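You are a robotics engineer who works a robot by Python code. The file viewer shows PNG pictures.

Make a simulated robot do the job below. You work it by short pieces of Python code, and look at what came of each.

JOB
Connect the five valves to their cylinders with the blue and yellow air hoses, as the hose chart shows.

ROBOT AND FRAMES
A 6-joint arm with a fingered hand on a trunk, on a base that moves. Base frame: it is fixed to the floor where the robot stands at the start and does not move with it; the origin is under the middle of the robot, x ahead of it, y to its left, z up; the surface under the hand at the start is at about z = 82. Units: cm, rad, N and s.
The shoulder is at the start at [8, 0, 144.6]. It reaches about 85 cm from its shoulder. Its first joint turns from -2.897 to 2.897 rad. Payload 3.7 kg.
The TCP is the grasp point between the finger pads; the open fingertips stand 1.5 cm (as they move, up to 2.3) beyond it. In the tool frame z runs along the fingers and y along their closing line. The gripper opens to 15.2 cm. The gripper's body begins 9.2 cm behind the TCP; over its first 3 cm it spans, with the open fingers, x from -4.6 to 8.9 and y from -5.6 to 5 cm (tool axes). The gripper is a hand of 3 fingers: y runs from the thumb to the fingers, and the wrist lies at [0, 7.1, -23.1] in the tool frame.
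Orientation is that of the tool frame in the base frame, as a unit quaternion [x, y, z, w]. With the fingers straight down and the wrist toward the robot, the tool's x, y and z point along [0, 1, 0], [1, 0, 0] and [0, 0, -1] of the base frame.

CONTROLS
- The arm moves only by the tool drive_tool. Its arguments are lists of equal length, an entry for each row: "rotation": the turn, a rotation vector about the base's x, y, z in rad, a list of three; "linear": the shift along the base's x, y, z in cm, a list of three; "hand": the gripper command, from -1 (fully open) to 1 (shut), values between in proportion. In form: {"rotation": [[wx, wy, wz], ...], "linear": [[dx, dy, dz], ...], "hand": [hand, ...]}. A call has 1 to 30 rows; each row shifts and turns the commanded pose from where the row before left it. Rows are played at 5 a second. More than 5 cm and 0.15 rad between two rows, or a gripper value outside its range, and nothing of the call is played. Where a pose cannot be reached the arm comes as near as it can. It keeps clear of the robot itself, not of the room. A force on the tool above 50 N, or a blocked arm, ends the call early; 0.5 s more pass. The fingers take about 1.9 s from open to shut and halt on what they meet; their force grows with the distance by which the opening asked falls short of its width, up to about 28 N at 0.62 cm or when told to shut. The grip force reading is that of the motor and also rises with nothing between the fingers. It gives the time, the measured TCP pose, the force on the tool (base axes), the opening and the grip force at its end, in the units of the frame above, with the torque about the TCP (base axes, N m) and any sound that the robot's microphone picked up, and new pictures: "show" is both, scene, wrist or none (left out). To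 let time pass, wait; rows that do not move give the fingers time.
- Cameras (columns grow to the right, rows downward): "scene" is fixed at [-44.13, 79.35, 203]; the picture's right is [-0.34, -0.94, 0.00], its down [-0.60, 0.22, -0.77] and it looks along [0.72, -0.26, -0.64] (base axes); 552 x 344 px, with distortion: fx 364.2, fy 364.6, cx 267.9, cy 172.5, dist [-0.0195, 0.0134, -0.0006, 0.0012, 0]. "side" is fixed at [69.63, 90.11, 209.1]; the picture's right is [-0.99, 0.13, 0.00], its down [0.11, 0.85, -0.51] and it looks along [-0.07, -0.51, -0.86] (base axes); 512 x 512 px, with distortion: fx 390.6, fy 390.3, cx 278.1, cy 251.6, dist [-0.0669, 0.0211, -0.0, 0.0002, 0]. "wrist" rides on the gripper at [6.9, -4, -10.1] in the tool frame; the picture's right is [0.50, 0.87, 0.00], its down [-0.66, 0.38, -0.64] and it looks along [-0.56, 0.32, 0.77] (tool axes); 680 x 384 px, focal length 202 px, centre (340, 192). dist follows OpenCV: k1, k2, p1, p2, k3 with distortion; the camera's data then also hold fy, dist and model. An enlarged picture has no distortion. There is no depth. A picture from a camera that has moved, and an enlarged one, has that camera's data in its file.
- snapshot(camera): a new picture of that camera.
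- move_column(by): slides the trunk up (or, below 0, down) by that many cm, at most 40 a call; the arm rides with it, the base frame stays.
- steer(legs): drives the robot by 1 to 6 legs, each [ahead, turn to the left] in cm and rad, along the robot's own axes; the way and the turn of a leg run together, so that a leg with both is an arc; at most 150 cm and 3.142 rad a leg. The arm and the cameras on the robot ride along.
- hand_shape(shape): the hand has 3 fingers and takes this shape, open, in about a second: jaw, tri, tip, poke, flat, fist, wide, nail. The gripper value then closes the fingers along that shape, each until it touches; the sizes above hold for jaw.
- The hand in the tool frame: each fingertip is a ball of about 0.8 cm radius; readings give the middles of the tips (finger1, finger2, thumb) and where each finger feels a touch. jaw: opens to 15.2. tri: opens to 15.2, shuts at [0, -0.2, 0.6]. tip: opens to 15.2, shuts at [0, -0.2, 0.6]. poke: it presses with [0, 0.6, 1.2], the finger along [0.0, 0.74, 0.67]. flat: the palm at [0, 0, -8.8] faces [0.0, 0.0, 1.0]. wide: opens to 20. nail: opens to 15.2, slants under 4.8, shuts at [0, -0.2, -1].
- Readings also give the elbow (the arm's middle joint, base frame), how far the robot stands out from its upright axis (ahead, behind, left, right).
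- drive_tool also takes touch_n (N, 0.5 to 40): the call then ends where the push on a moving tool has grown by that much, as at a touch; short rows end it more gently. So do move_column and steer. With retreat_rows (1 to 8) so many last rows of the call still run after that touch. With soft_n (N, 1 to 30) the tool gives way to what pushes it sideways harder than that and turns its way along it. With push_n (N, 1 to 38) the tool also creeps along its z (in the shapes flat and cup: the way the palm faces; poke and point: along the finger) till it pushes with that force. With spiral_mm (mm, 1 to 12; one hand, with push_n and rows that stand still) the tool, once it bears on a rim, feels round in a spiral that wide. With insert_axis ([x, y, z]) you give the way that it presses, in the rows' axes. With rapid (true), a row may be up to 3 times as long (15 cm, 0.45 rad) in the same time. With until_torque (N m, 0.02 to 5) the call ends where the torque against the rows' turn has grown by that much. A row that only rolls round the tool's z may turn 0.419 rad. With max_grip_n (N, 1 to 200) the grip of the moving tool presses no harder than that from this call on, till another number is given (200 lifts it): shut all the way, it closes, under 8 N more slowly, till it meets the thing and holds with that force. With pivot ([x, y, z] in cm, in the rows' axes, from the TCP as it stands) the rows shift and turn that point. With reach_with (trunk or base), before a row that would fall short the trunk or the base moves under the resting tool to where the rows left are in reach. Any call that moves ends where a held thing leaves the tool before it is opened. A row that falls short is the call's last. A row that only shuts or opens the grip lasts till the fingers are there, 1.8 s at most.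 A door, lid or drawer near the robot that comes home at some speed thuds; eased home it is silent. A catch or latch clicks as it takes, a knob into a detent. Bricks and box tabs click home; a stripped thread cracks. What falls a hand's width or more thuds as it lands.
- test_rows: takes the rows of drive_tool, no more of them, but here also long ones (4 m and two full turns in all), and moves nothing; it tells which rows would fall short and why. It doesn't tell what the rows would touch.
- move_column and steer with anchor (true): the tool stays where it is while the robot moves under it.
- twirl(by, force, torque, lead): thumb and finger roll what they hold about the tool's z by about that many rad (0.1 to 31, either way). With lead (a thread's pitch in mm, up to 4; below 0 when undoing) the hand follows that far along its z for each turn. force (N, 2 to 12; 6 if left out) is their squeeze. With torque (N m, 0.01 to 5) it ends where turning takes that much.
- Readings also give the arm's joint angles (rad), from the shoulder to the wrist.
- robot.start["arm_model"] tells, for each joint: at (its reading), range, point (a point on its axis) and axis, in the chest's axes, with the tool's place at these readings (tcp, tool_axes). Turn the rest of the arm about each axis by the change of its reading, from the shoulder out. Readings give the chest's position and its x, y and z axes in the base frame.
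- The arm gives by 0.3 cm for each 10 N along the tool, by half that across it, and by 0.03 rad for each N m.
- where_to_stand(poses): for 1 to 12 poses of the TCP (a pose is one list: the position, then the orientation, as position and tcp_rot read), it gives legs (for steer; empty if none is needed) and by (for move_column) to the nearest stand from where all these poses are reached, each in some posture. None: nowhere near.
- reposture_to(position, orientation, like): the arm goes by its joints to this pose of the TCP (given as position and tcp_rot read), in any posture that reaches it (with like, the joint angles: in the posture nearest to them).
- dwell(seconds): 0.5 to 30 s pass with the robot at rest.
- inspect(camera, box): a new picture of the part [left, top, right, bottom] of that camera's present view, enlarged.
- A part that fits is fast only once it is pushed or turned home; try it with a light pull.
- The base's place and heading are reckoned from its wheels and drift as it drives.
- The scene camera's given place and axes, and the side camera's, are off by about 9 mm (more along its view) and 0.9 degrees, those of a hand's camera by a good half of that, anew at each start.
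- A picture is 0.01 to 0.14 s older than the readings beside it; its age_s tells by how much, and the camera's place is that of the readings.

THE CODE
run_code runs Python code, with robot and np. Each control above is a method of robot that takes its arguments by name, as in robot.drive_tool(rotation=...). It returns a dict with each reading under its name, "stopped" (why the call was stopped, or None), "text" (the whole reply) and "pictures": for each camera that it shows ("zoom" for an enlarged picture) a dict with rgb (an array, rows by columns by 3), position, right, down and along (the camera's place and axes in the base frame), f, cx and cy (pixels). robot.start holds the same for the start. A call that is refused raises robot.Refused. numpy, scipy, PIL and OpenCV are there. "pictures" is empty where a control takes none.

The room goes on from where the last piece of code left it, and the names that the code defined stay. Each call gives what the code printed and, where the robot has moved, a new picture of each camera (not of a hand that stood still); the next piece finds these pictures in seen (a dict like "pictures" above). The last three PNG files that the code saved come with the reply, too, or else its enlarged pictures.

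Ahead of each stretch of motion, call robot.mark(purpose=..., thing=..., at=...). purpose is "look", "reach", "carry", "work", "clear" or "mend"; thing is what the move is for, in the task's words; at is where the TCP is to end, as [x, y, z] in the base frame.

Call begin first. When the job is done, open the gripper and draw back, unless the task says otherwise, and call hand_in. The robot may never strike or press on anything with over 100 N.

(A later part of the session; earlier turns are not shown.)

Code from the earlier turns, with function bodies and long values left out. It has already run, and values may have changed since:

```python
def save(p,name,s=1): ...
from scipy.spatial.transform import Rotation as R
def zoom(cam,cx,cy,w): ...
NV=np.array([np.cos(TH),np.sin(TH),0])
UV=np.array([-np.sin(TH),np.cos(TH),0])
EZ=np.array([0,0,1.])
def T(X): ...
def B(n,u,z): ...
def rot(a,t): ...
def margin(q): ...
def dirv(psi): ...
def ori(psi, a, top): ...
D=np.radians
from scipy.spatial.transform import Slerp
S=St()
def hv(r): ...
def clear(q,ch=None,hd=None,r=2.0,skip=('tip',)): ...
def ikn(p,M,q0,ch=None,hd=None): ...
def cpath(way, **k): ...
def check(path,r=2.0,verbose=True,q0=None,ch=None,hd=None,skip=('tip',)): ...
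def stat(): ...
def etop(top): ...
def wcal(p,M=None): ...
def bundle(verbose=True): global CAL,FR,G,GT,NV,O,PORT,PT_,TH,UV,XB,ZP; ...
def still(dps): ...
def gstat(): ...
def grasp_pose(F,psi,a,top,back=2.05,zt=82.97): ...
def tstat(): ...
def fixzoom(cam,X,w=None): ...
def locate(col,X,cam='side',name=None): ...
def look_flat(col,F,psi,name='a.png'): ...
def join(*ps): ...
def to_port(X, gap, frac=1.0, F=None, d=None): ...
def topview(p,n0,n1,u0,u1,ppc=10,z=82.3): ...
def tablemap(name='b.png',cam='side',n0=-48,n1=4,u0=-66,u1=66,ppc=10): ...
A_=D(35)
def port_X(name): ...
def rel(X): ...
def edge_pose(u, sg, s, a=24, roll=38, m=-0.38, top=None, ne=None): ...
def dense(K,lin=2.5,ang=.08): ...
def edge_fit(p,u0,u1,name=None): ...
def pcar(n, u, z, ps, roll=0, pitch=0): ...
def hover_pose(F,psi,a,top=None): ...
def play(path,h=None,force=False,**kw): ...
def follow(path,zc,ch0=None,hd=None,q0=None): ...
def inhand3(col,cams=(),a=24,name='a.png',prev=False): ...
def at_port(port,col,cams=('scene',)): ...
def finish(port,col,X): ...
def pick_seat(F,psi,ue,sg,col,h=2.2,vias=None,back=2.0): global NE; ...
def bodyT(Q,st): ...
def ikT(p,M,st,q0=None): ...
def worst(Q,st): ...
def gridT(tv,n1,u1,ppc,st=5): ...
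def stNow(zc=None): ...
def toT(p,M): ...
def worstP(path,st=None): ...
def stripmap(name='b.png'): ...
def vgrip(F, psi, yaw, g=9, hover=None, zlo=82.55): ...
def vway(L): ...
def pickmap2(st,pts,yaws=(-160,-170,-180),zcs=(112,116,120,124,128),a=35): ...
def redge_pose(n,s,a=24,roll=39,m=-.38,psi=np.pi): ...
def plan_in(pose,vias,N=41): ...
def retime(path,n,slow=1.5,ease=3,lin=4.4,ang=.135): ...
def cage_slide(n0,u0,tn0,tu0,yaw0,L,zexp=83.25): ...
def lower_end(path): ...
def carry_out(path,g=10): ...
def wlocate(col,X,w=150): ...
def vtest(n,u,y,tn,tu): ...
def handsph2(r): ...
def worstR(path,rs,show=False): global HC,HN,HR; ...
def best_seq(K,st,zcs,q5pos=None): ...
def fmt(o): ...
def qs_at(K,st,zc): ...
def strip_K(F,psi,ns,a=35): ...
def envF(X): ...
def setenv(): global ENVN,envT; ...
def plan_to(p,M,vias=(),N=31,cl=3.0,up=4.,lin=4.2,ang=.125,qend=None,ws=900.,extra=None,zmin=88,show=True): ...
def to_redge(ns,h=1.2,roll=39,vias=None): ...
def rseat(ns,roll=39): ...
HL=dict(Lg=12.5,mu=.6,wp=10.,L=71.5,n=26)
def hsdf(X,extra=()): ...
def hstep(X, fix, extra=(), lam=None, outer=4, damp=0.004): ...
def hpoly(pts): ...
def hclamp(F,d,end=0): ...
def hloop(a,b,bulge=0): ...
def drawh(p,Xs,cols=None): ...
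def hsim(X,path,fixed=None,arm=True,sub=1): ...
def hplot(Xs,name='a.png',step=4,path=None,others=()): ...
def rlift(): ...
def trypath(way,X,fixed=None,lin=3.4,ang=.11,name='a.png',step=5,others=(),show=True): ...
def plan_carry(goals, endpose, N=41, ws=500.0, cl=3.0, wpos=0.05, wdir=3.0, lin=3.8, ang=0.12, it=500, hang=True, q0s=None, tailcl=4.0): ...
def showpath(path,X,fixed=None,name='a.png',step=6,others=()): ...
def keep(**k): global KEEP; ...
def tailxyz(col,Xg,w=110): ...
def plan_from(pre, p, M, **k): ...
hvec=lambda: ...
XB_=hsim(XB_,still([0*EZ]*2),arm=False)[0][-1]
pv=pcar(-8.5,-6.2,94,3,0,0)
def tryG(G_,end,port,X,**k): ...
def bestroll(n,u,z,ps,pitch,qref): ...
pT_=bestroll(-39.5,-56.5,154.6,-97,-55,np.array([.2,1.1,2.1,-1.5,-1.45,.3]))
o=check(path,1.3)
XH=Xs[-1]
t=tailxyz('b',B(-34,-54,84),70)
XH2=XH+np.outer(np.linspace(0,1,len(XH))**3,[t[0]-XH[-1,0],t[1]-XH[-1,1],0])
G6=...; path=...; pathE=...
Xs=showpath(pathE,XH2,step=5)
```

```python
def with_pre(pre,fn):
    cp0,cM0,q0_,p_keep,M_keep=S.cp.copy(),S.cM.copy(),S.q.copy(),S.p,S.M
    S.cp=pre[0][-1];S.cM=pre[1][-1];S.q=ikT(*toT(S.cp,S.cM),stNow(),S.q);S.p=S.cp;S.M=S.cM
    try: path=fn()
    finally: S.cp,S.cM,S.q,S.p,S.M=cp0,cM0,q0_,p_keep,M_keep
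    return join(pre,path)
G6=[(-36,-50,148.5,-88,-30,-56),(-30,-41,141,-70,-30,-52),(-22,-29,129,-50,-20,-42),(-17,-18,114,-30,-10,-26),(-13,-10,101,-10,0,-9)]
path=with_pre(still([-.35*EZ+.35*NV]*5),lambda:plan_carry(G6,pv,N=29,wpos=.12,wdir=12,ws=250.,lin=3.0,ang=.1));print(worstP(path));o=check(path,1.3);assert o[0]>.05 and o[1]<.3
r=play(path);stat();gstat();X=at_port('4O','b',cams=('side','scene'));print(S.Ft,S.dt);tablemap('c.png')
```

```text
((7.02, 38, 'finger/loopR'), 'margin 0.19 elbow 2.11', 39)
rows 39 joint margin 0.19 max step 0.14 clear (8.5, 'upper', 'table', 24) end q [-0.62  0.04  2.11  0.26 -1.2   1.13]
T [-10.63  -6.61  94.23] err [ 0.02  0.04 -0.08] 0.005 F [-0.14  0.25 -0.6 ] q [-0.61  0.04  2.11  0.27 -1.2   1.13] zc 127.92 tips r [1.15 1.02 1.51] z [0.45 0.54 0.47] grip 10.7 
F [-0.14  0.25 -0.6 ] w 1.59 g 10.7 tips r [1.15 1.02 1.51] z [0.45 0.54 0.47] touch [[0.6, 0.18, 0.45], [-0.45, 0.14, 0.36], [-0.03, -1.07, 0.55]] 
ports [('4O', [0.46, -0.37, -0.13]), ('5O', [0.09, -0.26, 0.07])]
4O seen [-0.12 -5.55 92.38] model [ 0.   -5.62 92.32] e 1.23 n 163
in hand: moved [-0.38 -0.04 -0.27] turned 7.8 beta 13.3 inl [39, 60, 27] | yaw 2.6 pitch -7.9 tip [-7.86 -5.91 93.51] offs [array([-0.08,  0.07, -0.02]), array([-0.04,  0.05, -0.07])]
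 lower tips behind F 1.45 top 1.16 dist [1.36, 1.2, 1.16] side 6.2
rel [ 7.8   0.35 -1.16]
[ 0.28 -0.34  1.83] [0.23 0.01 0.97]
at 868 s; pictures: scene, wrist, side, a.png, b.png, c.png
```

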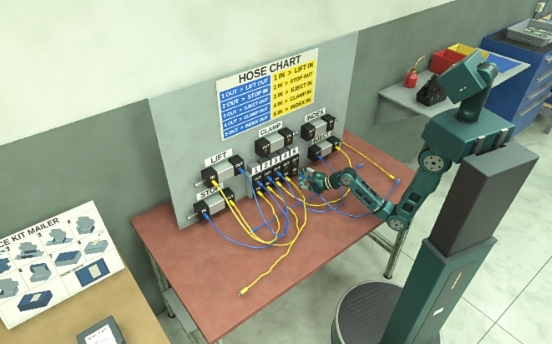

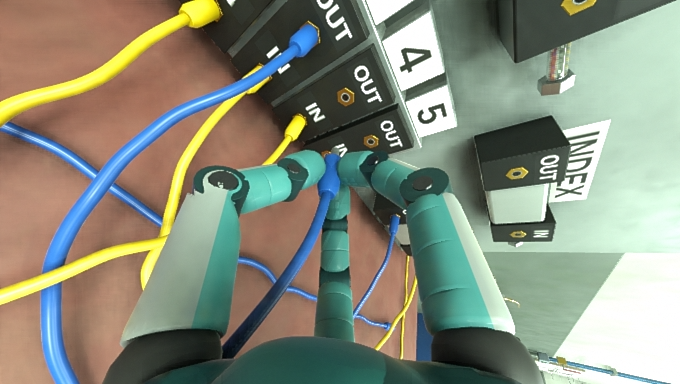

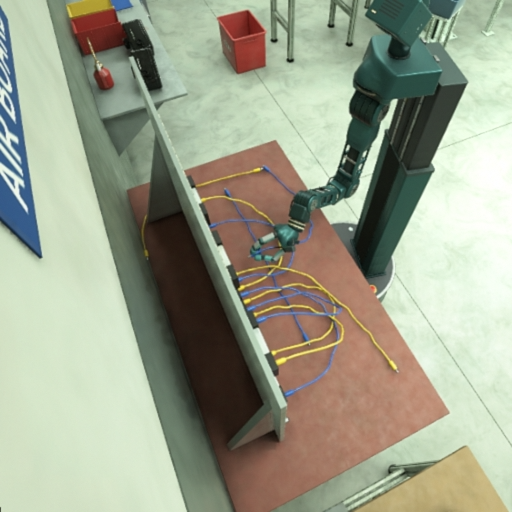

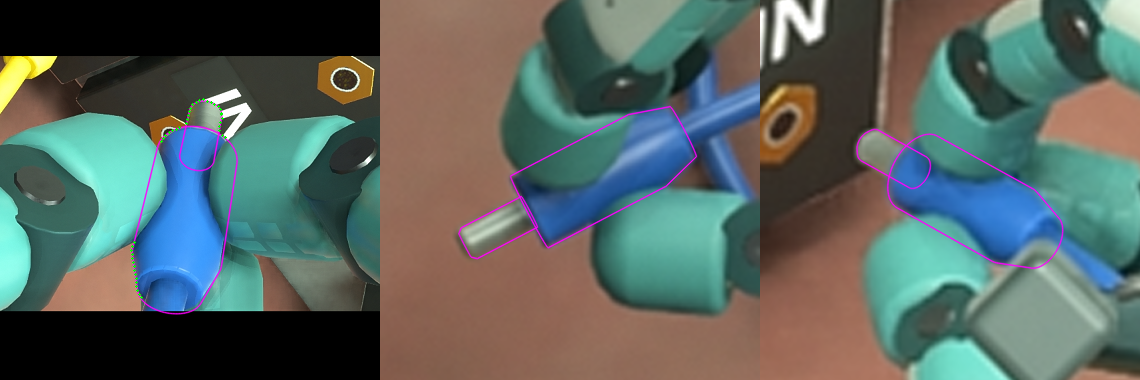

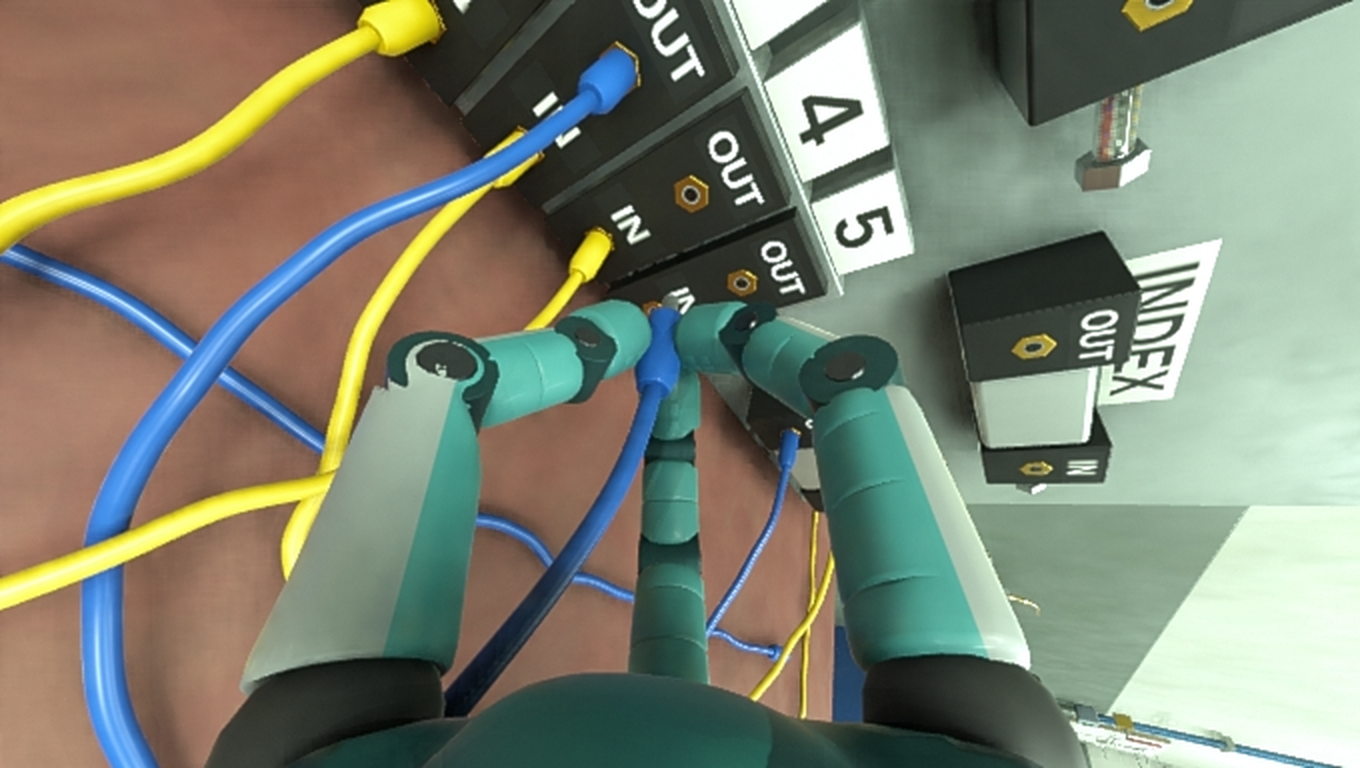

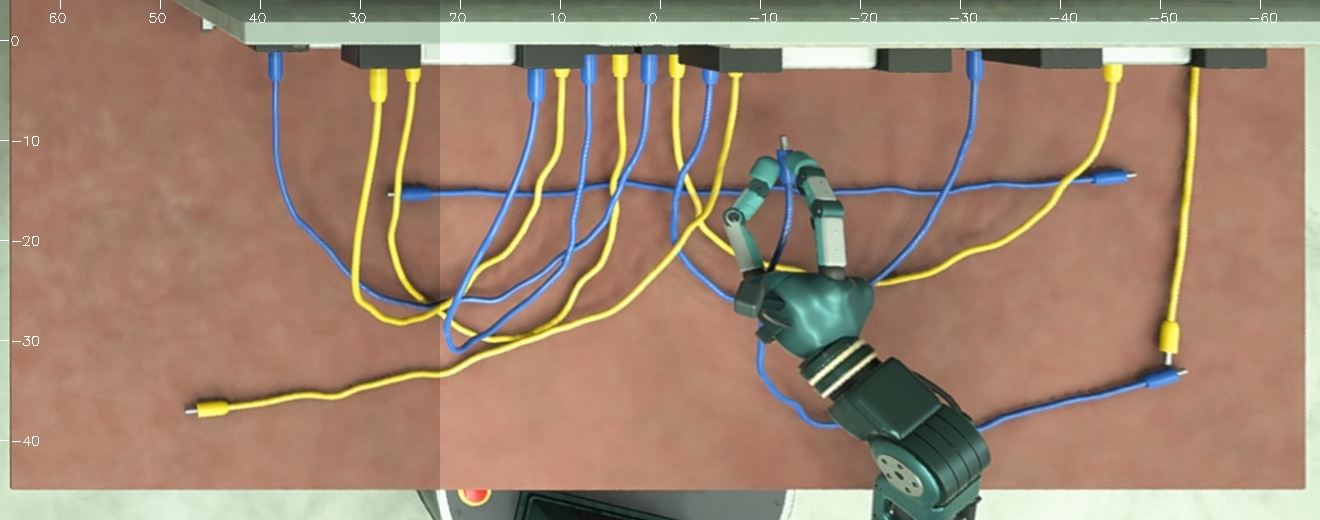

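```python
def square_up(port,col,X,cams=('side','scene')):
    pn,Mn=to_port(X,1.4);pm=(S.cp+pn)/2+.2*EZ;F0=S.Ft.copy()
    path=cpath([(pm,Slerp([0,1],R.from_matrix([S.cM,Mn]))(.6).as_matrix()),(pn,Mn)],lin=1.6,ang=.06,ease=2);o=check(path,1.3);qe=ikn(*to_port(X,-1.25),S.q);print(clear(qe,r=1.3),'margin %.2f'%margin(qe));assert o[0]>.05 and margin(qe)>.05
    play(path);X=port_X(port);inhand3(col,cams=cams,prev=True);print('rel',rel(X),'Ft moved',S.Ft-F0);gstat();save(S.wp,'b.png',2);S.F0=F0;return X
X=square_up('4O','b',X)
```

```text
rows 7 joint margin 0.47 max step 0.07 clear (5.5, 'finger', 'valves', 6) end q [-0.6   0.13  1.81  0.25 -0.88  1.04]
(2.9, 'finger', 'valves') margin 0.85
4O seen [-0.1  -5.49 92.33] model [ 0.   -5.62 92.32] e 1.15 n 192
in hand: moved [0.1  0.07 0.06] turned 0.5 beta 13.6 inl [37, 41, 26] | yaw -0.1 pitch 0.4 tip [-1.46 -5.61 92.47] offs [array([-0.05,  0.1 , -0.04]), array([-0.03,  0.09, -0.08])]
 lower tips behind F 1.54 top 1.23 dist [1.26, 1.21, 1.21] side 6.0
rel [ 1.41  0.1  -0.16] Ft moved [0.1  0.07 0.06]
F [0.45 0.5  0.3 ] w 1.58 g 11.1 tips r [1.15 1.02 1.51] z [0.45 0.54 0.47] touch [[0.62, 0.2, 0.56], [-0.65, 0.09, 0.44], [-0.02, -1.03, 0.43]]
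at 870 s; pictures: scene, wrist, side, a.png, b.png
```

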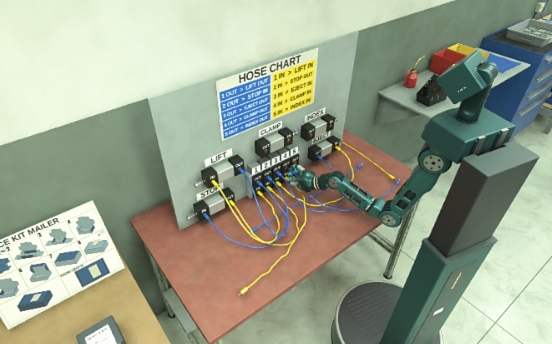

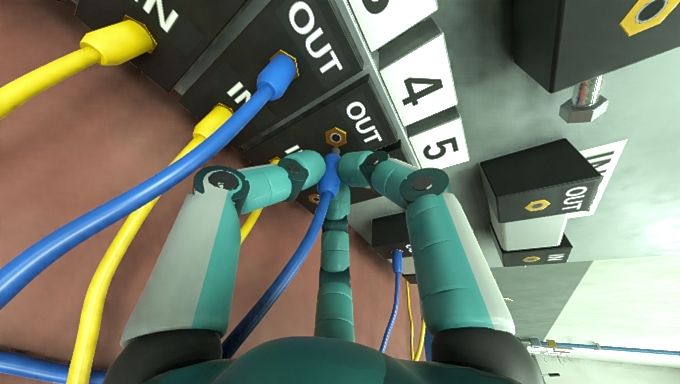

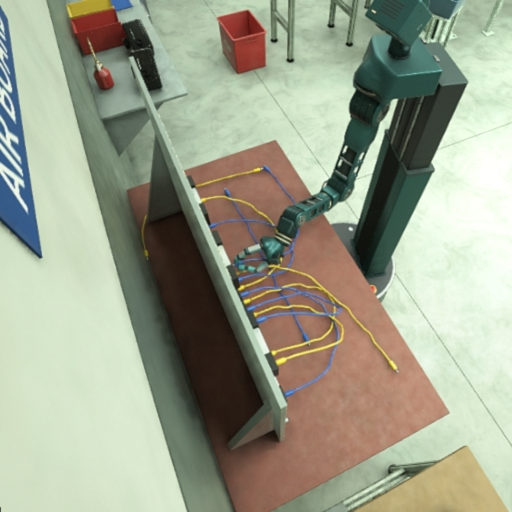

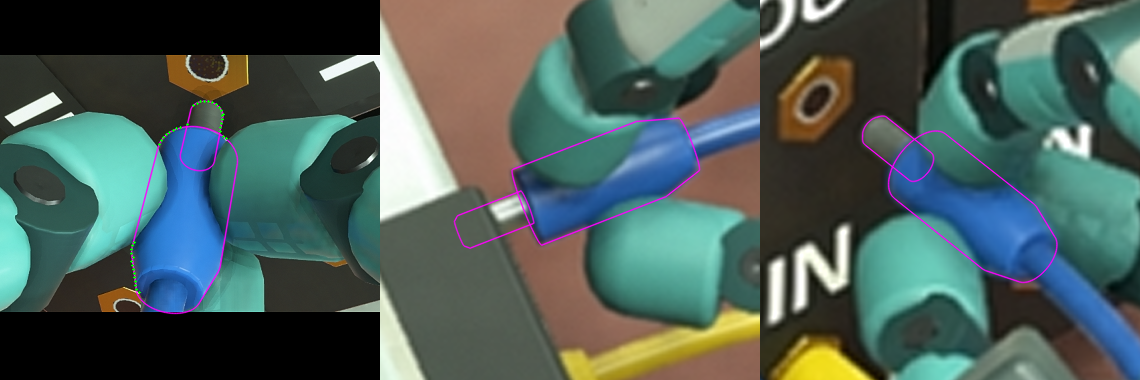

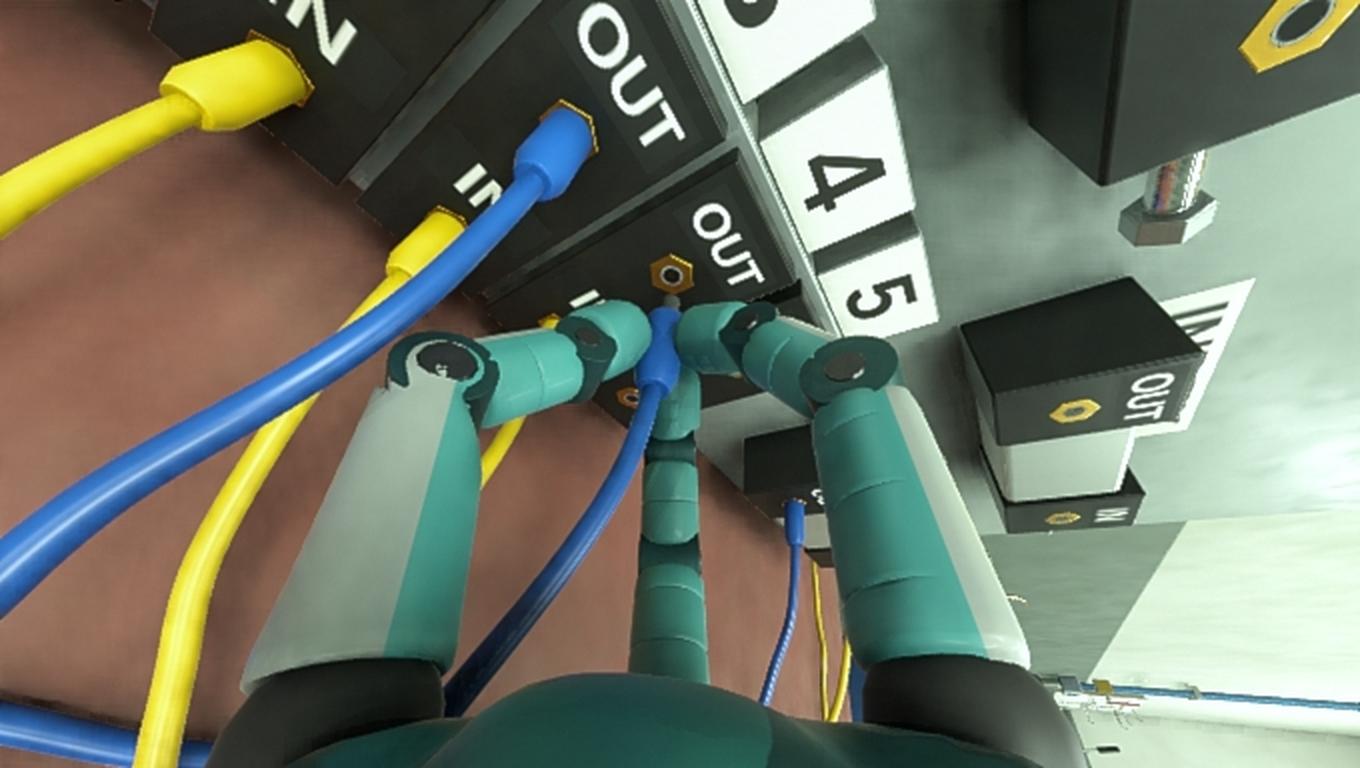

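```python
S.Ft=S.Ft-.4*(S.Ft-S.F0);ok=finish('4O','b',X);print(ok)
```

```text
entered 0.20, stopped False F [-5.55  1.68  2.3 ] w 1.42 g 16.1 tips r [1.04 1.02 1.57] z [0.39 0.54 0.53] touch [[0.61, 0.08, 0.63], [-0.53, 0.11, 0.37], [0.04, -1.15, 0.45]] 
 push 0.89 moved 0.21 [-13.4   0.8   3.2] None
HEARD snap
 push 1.19 moved 0.46 [-12.    1.4   3.3] snap
F [-11.97   1.42   3.3 ] w 1.47 g 24.0 tips r [1.04 0.97 1.45] z [0.39 0.4  0.56] touch [[0.56, 0.12, 0.63], [-0.53, 0.0, 0.3], [-0.06, -1.11, 0.42]] 
pull [7.7 2.1 1. ] moved -0.05
F [-0.07 -0.6  -0.2 ] w 2.7 g 0.1 tips r [2.29 2.21 2.18] z [0.63 0.56 0.59] touch None 
gap 0.08 yaw -0.4 pitch 2.0 inl [91]
14 seated
True
at 877 s; pictures: scene, wrist, side, a.png, c.png
```

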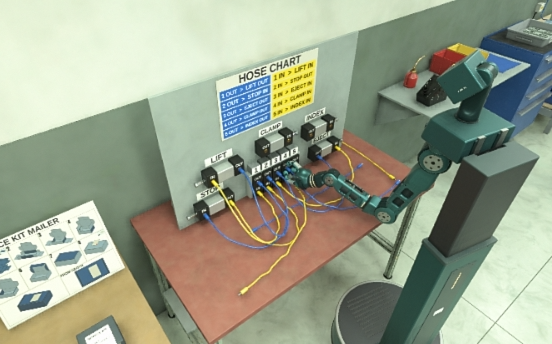

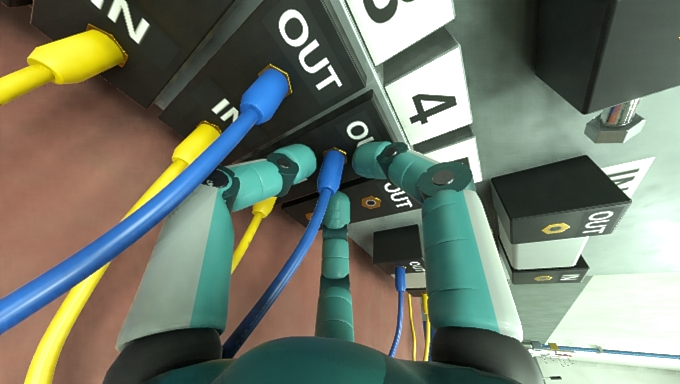

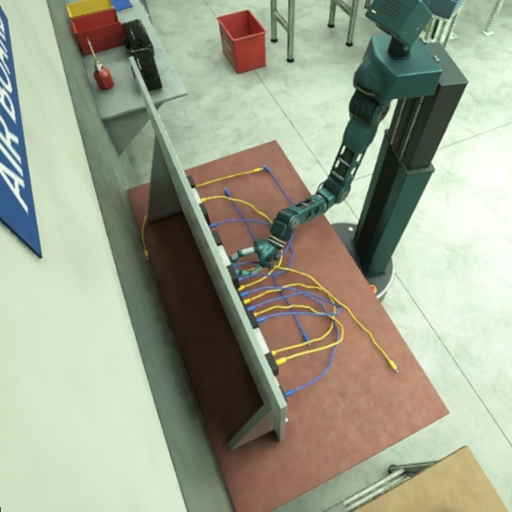

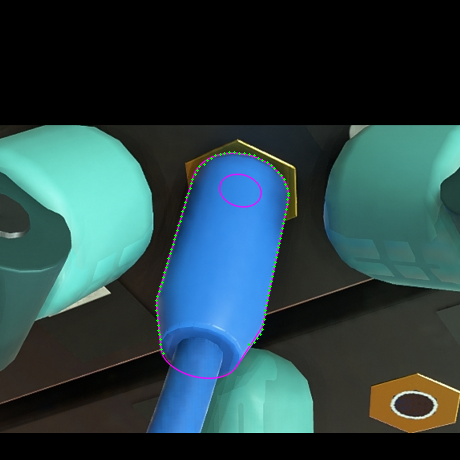

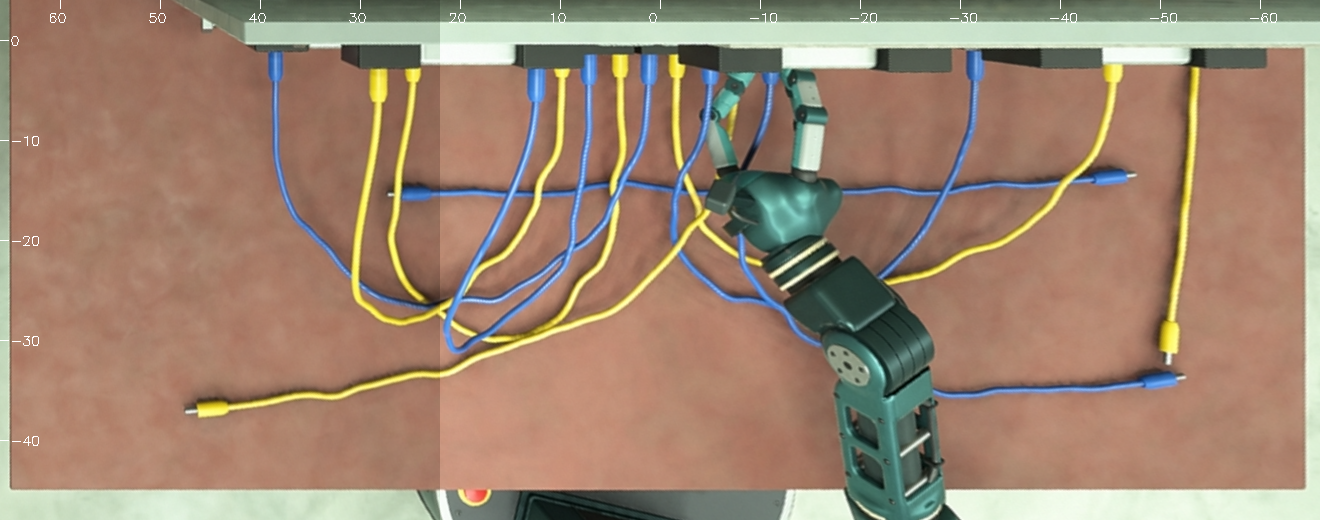

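```python
FB,pB,im=locate('b',B(-33.9,-50,82.7),name='a.png')
keep(loopR=([-36,-41,70],[0,0,84]),portR=([-12,-41,70],[0,-24,90.5]),valv=([-15,-7,70],[0,16,93]),loopL=([-32,-7,70],[0,40,89]))
HC,HR,HN=handsph2(2.0);ph,Mh=hover_pose(FB,pB,A_)
pre=[(S.cp-2.5*NV+2.6*EZ-.2*UV,S.cM),(S.cp-6*NV+5*EZ-2.5*UV,S.cM)]
path=plan_from(pre,ph,Mh,up=3,cl=3.,zmin=0)
q=S.q
for p,M in list(zip(*path))[::3]:
    q=ikT(*toT(p,M),stNow(),q);print(T(p).round(0),q.round(2),worst(q,stNow())[::2])
for ue in(-46,-48,-50): print(ue,[ikT(*toT(*k),stNow(),q).round(2) for k in(edge_pose(ue,-1,1.9),edge_pose(ue,-1,0))])
```

```text
side F [-33.63 -50.76] yaw -80.0 e 0.32
((1.77, 0, 'finger/valv'), 'margin 0.16 elbow 2.10', 69)  every row is in reach
((-2.78, 0, 'finger/valv'), 'margin 0.16 elbow 1.76', 20) every row is in reach [[-3.0, -6.0, 93.0], [-6.0, -7.0, 96.0], [-9.0, -14.0, 100.0], [-14.0, -25.0, 98.0], [-20.0, -35.0, 95.0], [-27.0, -43.0, 91.0], [-33.0, -48.0, 88.0]]
[-3. -6. 93.] [-0.59  0.19  1.76  0.27 -0.89  1.03] (-2.78, 'finger/valv')
[-6. -7. 96.] [-0.59  0.12  1.98  0.24 -1.04  1.08] (0.36, 'finger/valv')
[ -9. -14. 100.] [-0.46  0.02  2.22  0.25 -1.14  1.17] (4.31, 'finger/valv')
[-14. -25.  98.] [-0.26 -0.08  2.35  0.22 -1.21  1.3 ] (5.75, 'tip/portR')
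[-20. -35.  95.] [-0.05 -0.16  2.4   0.17 -1.28  1.41] (6.14, 'tip/portR')
[-27. -43.  91.] [ 0.18 -0.21  2.41  0.11 -1.35  1.51] (4.91, 'upper/column')
[-33. -48.  88.] [ 0.35 -0.25  2.33  0.07 -1.29  1.56] (2.67, 'finger/loopR')
-46 [array([ 1.5 , -0.73,  2.05,  1.54, -1.11,  0.14]), array([ 1.23, -0.71,  1.99,  1.65, -0.86,  0.08])]
-48 [array([ 1.44, -0.67,  2.04,  1.53, -1.06,  0.19]), array([ 1.26, -0.66,  1.98,  1.6 , -0.88,  0.13])]
-50 [array([ 1.42, -0.62,  2.02,  1.51, -1.04,  0.24]), array([ 1.28, -0.6 ,  1.96,  1.57, -0.9 ,  0.18])]
at 877 s; pictures: scene, wrist, side, a.png
```

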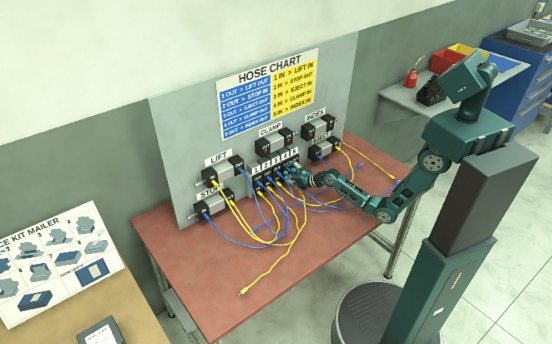

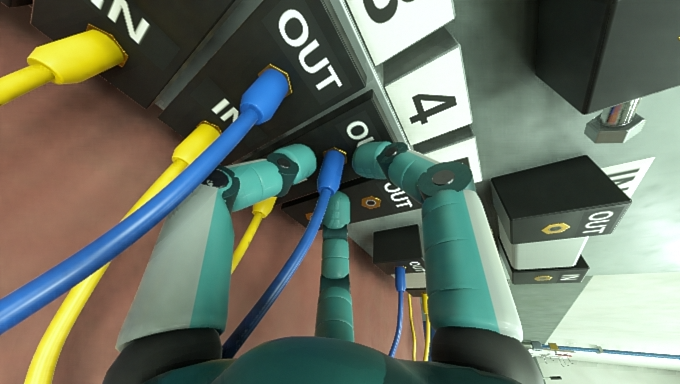

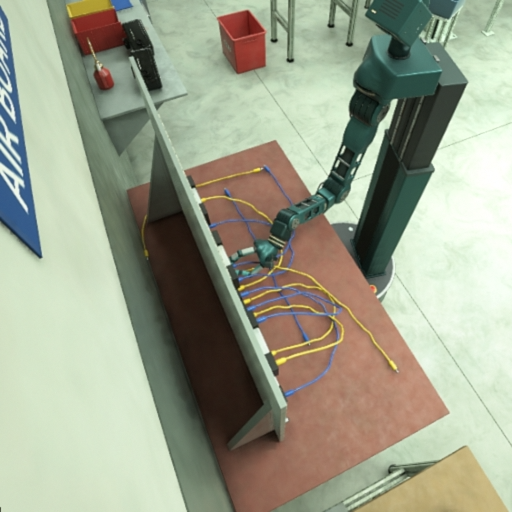

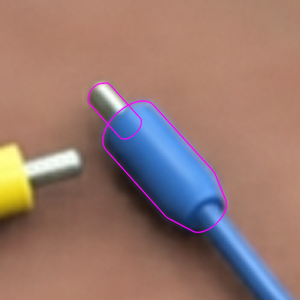

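```python
S.thing='other end of the blue hose from valve 4'
robot.mark(purpose='reach',thing=S.thing,at=ph.tolist())
n=len(path[0]);r=play(path,[S.h]*7+[hv(1.62)]*(n-7));stat()
Fw,pw=look_flat('b',FB,pB)
b=wcal(S.wp);e2=edge_fit(b,-64,-40);a=gridT(topview(b,-48,-24,-62,-38,28,z=82.6),-24,-38,28);save(a,'b.png',1)
K=[grasp_pose(Fw,pw,A_,30,back=1.85),edge_pose(-48,-1,1.9),edge_pose(-48,-1,0)];pd=dense(K,1.5,.06);keep(loopR=None,portR=None,valv=None,loopL=None);print(worstP(pd),follow(pd,S.ch[2],q0=S.q)[0][:2])
```

```text
T [-33.31 -48.22  86.67] err [ 0.07 -0.24  0.01] 0.006 F [ 1.29 -0.57  0.1 ] q [ 0.36 -0.26  2.3   0.09 -1.25  1.54] zc 127.95 tips r [1.57 1.58 1.7 ] z [0.52 0.6  0.59] grip 0.1 
flat [-33.71 -50.48] yaw -80.9 shift [-0.08  0.29] inl 67 e 0.48
edge n -45.10 at u -52.5 slope 0.004 pts 105 -60.2 -40.4
((-3.32, 7, 'upper/column'), 'margin 0.33 elbow 1.98', 16) (-0.25, 0.19)
at 882 s; pictures: scene, wrist, side, a.png, b.png
```

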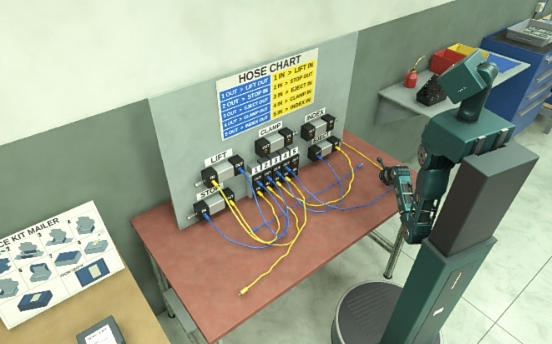

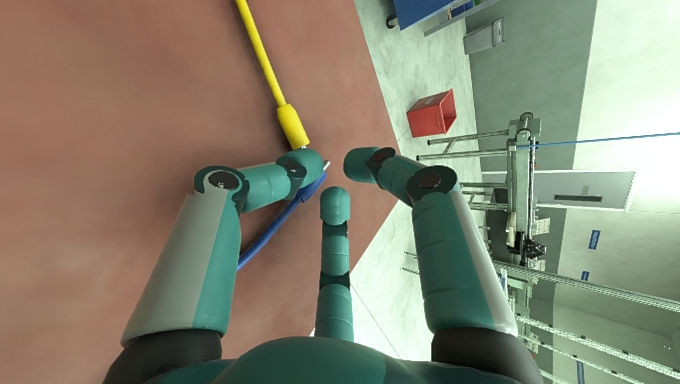

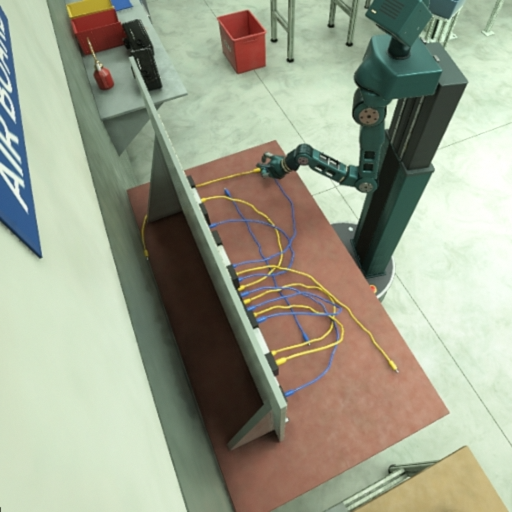

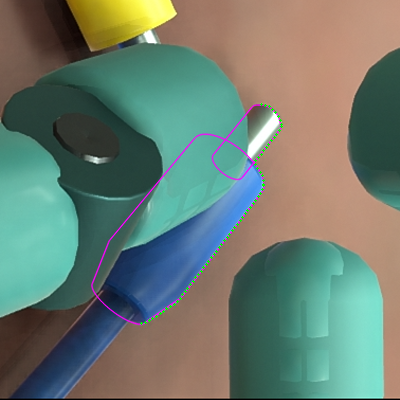

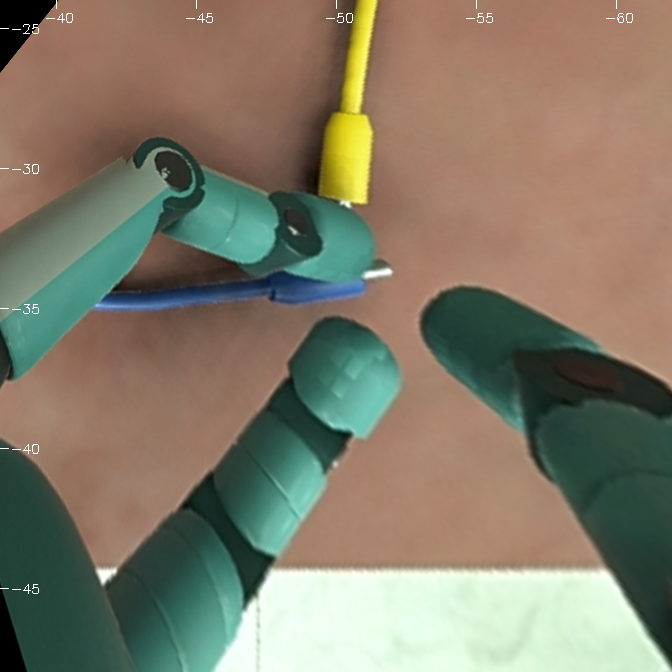

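```python
def slide_scan(F,psi,sg,ues,zcs,back=1.85,st0=None,vias=None):
    st0=stNow() if st0 is None else st0
    for ue in ues:
        s='ue %d: '%ue
        for zc in zcs:
            st=tuple(st0[:3])+(zc,);pg=grasp_pose(F,psi,A_,30,back=back);pe_=edge_pose(ue,sg,1.9);sl=Slerp([0,1],R.from_matrix([pg[1],pe_[1]]))
            K=[pg]+[((pg[0]*(1-t)+pe_[0]*t)*[1,1,0]+(pg[0][2]+2.2)*EZ,sl(tr).as_matrix()) for t,tr in((.4,.25),(.8,.7))]+[pe_,edge_pose(ue,sg,0)];pd=dense(K,1.5,.06);q=None;Q=[]
            for p,M in zip(*pd):
                q=ikT(*toT(p,M),st,q)
                if q is None: break
                Q.append(q)
            if q is None: s+='| %d far '%zc;continue
            Q=np.array(Q);dd=bodyT(Q,st)[2];s+='| %d col %.1f bk %.2f m %.2f el %.2f st %.2f '%(zc,dd[-1].min(),(-np.sin(Q[:,1])*np.cos(Q[:,0])).max(),min(margin(q) for q in Q),Q[:,2].min(),np.abs(np.diff(Q,axis=0)).max())
        print(s)
slide_scan(Fw,pw,-1,(-47,-50,-53),(128,134,140,144))
Xt=hpoly([PT_['4O'],PT_['4O']+[-8,0,-1],[-24,-10,84],[-34,-25,82.3],[-35,-40,82.3],T(Fw)]);print(np.linalg.norm(np.diff(Xt,axis=0),axis=1).sum())
for ue in(-47,-50,-53):
    Xe=Xt.copy();HL['mu']=.1;e=np.array([1.,0,0])
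    for f in np.linspace(.1,1,10): Xe,_l=hstep(Xe,{**hclamp(PT_['4O'],e),**hclamp(T(Fw)*(1-f)+f*np.array([-45.1,ue-2,82.7]),np.array([0,-1.,0]),1)})
    l=HL['L']/25;k=np.linalg.norm(np.diff(Xe,2,axis=0),axis=1)/l/l;print(ue,'R at plug %.1f at port %.1f'%(1/k[-1],1/k[0]),'tension',(4000*(np.linalg.norm(np.diff(Xe,axis=0),axis=1)[12]-l)).round(1))
HL['mu']=.4
```

```text
ue -47: | 128 col -3.6 bk 0.42 m 0.22 el 1.98 st 0.17 | 134 col -3.3 bk 0.41 m 0.45 el 1.70 st 0.19 | 140 col -2.1 bk 0.38 m 0.59 el 1.37 st 0.23 | 144 col -0.8 bk 0.35 m 0.66 el 1.09 st 0.26 
ue -50: | 128 col -1.7 bk 0.37 m 0.24 el 1.96 st 0.14 | 134 col -1.6 bk 0.37 m 0.46 el 1.68 st 0.16 | 140 col -0.7 bk 0.34 m 0.65 el 1.34 st 0.19 | 144 col 0.4 bk 0.31 m 0.71 el 1.06 st 0.22 
ue -53: | 128 col -0.2 bk 0.32 m 0.26 el 1.93 st 0.12 | 134 col -0.3 bk 0.33 m 0.48 el 1.65 st 0.14 | 140 col 0.4 bk 0.31 m 0.70 el 1.31 st 0.17 | 144 col 1.4 bk 0.28 m 0.76 el 1.01 st 0.20 
70.65948559062413
-47 R at plug 36.5 at port 14.2 tension -5.0
-50 R at plug 25.5 at port 12.9 tension 5.6
-53 R at plug 16.7 at port 10.5 tension 27.5
at 882 s; pictures: none, as the robot has not moved
```

```python
def mixpose(n,u,z,psi,a,roll,sg=-1):
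    M=rot(dirv(D(psi)),-sg*D(roll))@ori(D(psi),D(a),30);return B(n,u,z)-M@(-0.79*etop(30)+[0,0,.6]),M
def slide_eval(K,st=None):
    st=stNow() if st is None else st;cp0,cM0=S.cp,S.cM;S.cp,S.cM=K[0];pd=cpath(K[1:],lin=1.2,ang=.05);S.cp,S.cM=cp0,cM0;q=None;Q=[]
    for p,M in zip(*pd):
        q=ikT(*toT(p,M),st,q)
        if q is None: return None
        Q.append(q)
    Q=np.array(Q);dd=bodyT(Q,st)[2];return round(dd[-1].min(),1),round((-np.sin(Q[:,1])*np.cos(Q[:,0])).max(),2),round(min(margin(q) for q in Q),2),round(np.abs(np.diff(Q,axis=0)).max(),2),round(dd[0].min(),1)
pg=grasp_pose(Fw,pw,A_,30,back=1.85);res=[]
for um in(-52,-54,-55.5):
  for ps in(-80,-65,-50):
    for a_,ro in((35,10),(42,10),(35,25),(42,30)):
        K=[pg,(pg[0]+1.2*EZ,pg[1]),mixpose(-37,um+.7,85.2,(ps-80)/2,(35+a_)/2,ro/2),mixpose(-41.5,um,85.2,ps,a_,ro),mixpose(-44.5,(um-50)/2,84.2,(ps-170)/3,(a_+48)/3,33),edge_pose(-50,-1,1.9,roll=39,m=-.15)]
        res.append((slide_eval(K),um,ps,a_,ro))
for r_ in sorted([r_ for r_ in res if r_[0]],key=lambda t:-t[0][0])[:22]: print(r_)
```

```text
((np.float64(2.8), np.float64(0.26), np.float64(0.25), np.float64(0.09), np.float64(1.3)), -52, -80, 35, 10)
((np.float64(2.8), np.float64(0.26), np.float64(0.24), np.float64(0.09), np.float64(1.3)), -52, -80, 42, 10)
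((np.float64(2.8), np.float64(0.26), np.float64(0.27), np.float64(0.13), np.float64(1.3)), -52, -65, 35, 10)
((np.float64(2.8), np.float64(0.26), np.float64(0.25), np.float64(0.13), np.float64(1.3)), -52, -65, 42, 10)
((np.float64(2.8), np.float64(0.26), np.float64(0.1), np.float64(0.13), np.float64(1.3)), -52, -50, 35, 10)
((np.float64(2.8), np.float64(0.26), np.float64(-0.02), np.float64(0.12), np.float64(1.3)), -52, -50, 42, 10)
((np.float64(2.8), np.float64(0.26), np.float64(-0.08), np.float64(0.12), np.float64(1.3)), -52, -50, 42, 30)
((np.float64(2.8), np.float64(0.26), np.float64(0.29), np.float64(0.08), np.float64(1.3)), -54, -80, 35, 10)
((np.float64(2.8), np.float64(0.26), np.float64(0.28), np.float64(0.09), np.float64(1.3)), -54, -80, 42, 10)
((np.float64(2.8), np.float64(0.26), np.float64(0.29), np.float64(0.11), np.float64(1.3)), -54, -80, 42, 30)
((np.float64(2.8), np.float64(0.26), np.float64(0.29), np.float64(0.12), np.float64(1.3)), -54, -65, 35, 10)
((np.float64(2.8), np.float64(0.26), np.float64(0.25), np.float64(0.12), np.float64(1.3)), -54, -65, 42, 10)
((np.float64(2.8), np.float64(0.26), np.float64(0.19), np.float64(0.13), np.float64(1.3)), -54, -65, 42, 30)
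((np.float64(2.8), np.float64(0.26), np.float64(0.09), np.float64(0.14), np.float64(1.3)), -54, -50, 35, 10)
((np.float64(2.8), np.float64(0.26), np.float64(-0.01), np.float64(0.12), np.float64(1.3)), -54, -50, 42, 10)
((np.float64(2.8), np.float64(0.26), np.float64(-0.06), np.float64(0.12), np.float64(1.3)), -54, -50, 42, 30)
((np.float64(2.8), np.float64(0.26), np.float64(0.3), np.float64(0.07), np.float64(1.3)), -55.5, -80, 35, 10)
((np.float64(2.8), np.float64(0.26), np.float64(0.3), np.float64(0.08), np.float64(1.3)), -55.5, -80, 42, 10)
((np.float64(2.8), np.float64(0.26), np.float64(0.3), np.float64(0.1), np.float64(1.3)), -55.5, -80, 35, 25)
((np.float64(2.8), np.float64(0.26), np.float64(0.3), np.float64(0.1), np.float64(1.3)), -55.5, -80, 42, 30)
((np.float64(2.8), np.float64(0.26), np.float64(0.3), np.float64(0.11), np.float64(1.3)), -55.5, -65, 35, 10)
((np.float64(2.8), np.float64(0.26), np.float64(0.24), np.float64(0.12), np.float64(1.3)), -55.5, -65, 42, 10)
at 882 s; pictures: none, as the robot has not moved
```

```python
NE=-45.1
vias=[mixpose(-37,-51.3,85.2,-80,35,5),mixpose(-41.5,-52,85.2,-80,35,10),mixpose(-44.5,-51,84.2,-83,28,33)]
ok=pick_seat(Fw,pw,-50,-1,'b',vias=vias,back=1.9);print(ok)
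```

```text
pinch: tips z [82.85 83.02] F [-0.1   0.03  0.7 ] w 1.41 g 3.1 tips r [1.02 1.56 1.57] z [0.41 0.68 0.56] touch [None, [-1.1, 0.22, 0.72], [-0.35, -1.02, 0.73]] 
rows 19 joint margin 0.25 max step 0.11 clear (1.6, 'finger', 'table', 0) end q [ 1.42 -0.61  2.02  1.53 -1.04  0.24]
F [-0.03 -0.1  -0.7 ] w 1.42 g 3.3 tips r [1.09 1.6  1.37] z [0.36 0.56 0.57] touch [None, [-1.11, 0.26, 0.69], [-0.4, -0.96, 0.6]] 
edge n -45.55 at u -58.6 slope -0.008 pts 72 -64.0 -53.2
NE -45.46041377282995
sunk, stopped False s 0.22 side -0.06
F [ 0.69 -0.51  1.5 ] w 1.72 g 0.1 tips r [1.45 1.73 1.59] z [0.38 0.61 0.56] touch [[0.66, 0.53, 0.72], None, [-0.19, -0.93, 0.4]] 
 tips [[-46.75, -50.35, 83.88], [-46.56, -49.63, 81.22], [-44.35, -49.6, 83.06]] touch [[-46.42, -50.41, 83.25], [-45.01, -49.53, 82.83]]
True
at 892 s; pictures: scene, wrist, side, c.png, b.png
```

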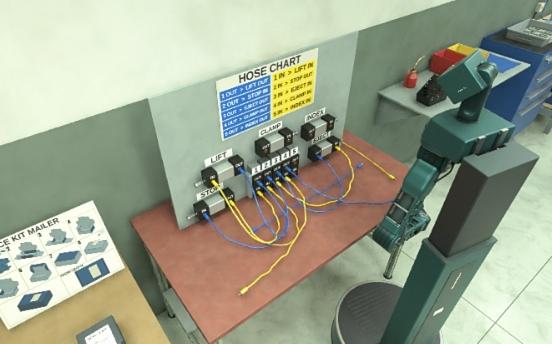

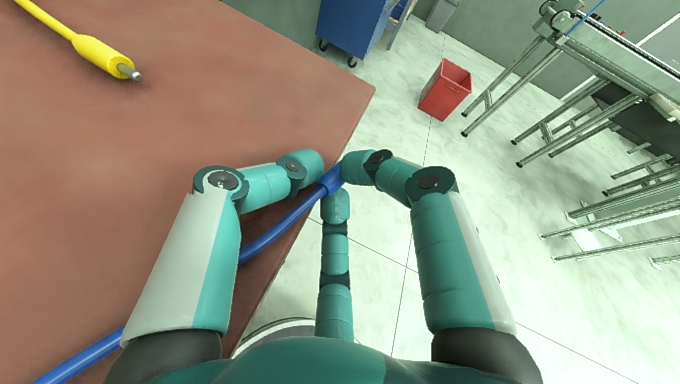

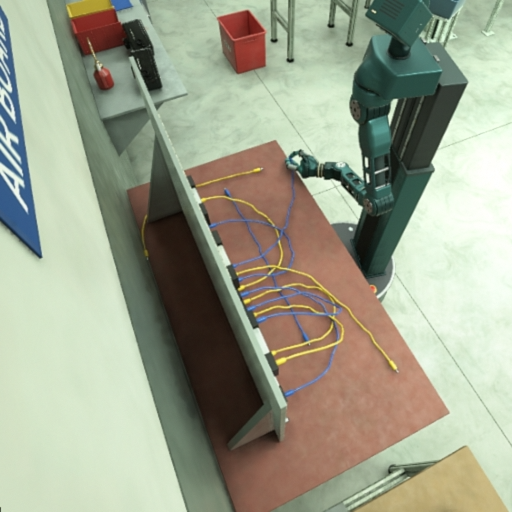

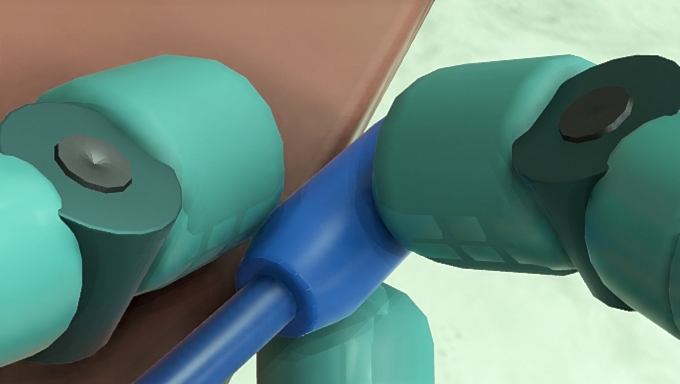

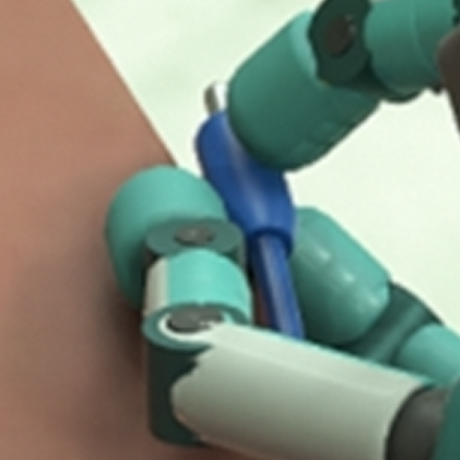

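```python
play(still([.03*S.up-.06*NV]*2+[0*EZ]*2),hv(1.0),max_grip_n=16);tstat()
inhand3('b',cams=('side',));print(S.Ft,S.dt);save(wcal(zoom('wrist',334,172,114)),'c.png')
```

```text
F [-0.76  0.63  0.5 ] w 1.3 g 11.4 tips r [1.26 1.39 1.33] z [0.53 0.49 0.52] touch [[0.58, 0.48, 0.8], [-0.7, 0.4, 0.6], [-0.11, -0.79, 0.25]] 
 tips [[-46.75, -50.57, 83.58], [-46.55, -49.75, 81.49], [-44.71, -49.8, 83.0]] touch [[-46.44, -50.61, 83.09], [-46.28, -49.96, 81.97], [-45.28, -49.61, 82.85]]
in hand: moved [-0.02  0.02  0.05] turned 1.3 beta 26.7 inl [26, 25] | yaw -98.0 pitch -4.5 tip [-46.38 -53.16  82.35] offs [array([-0.22,  0.13, -0.08])]
 lower tips behind F 2.19 top 1.35 dist [1.25, 1.3, 1.24] side -8.8
[0.43 0.64 2.26] [0.29 0.34 0.89]
at 893 s; pictures: scene, wrist, side, a.png, c.png
```

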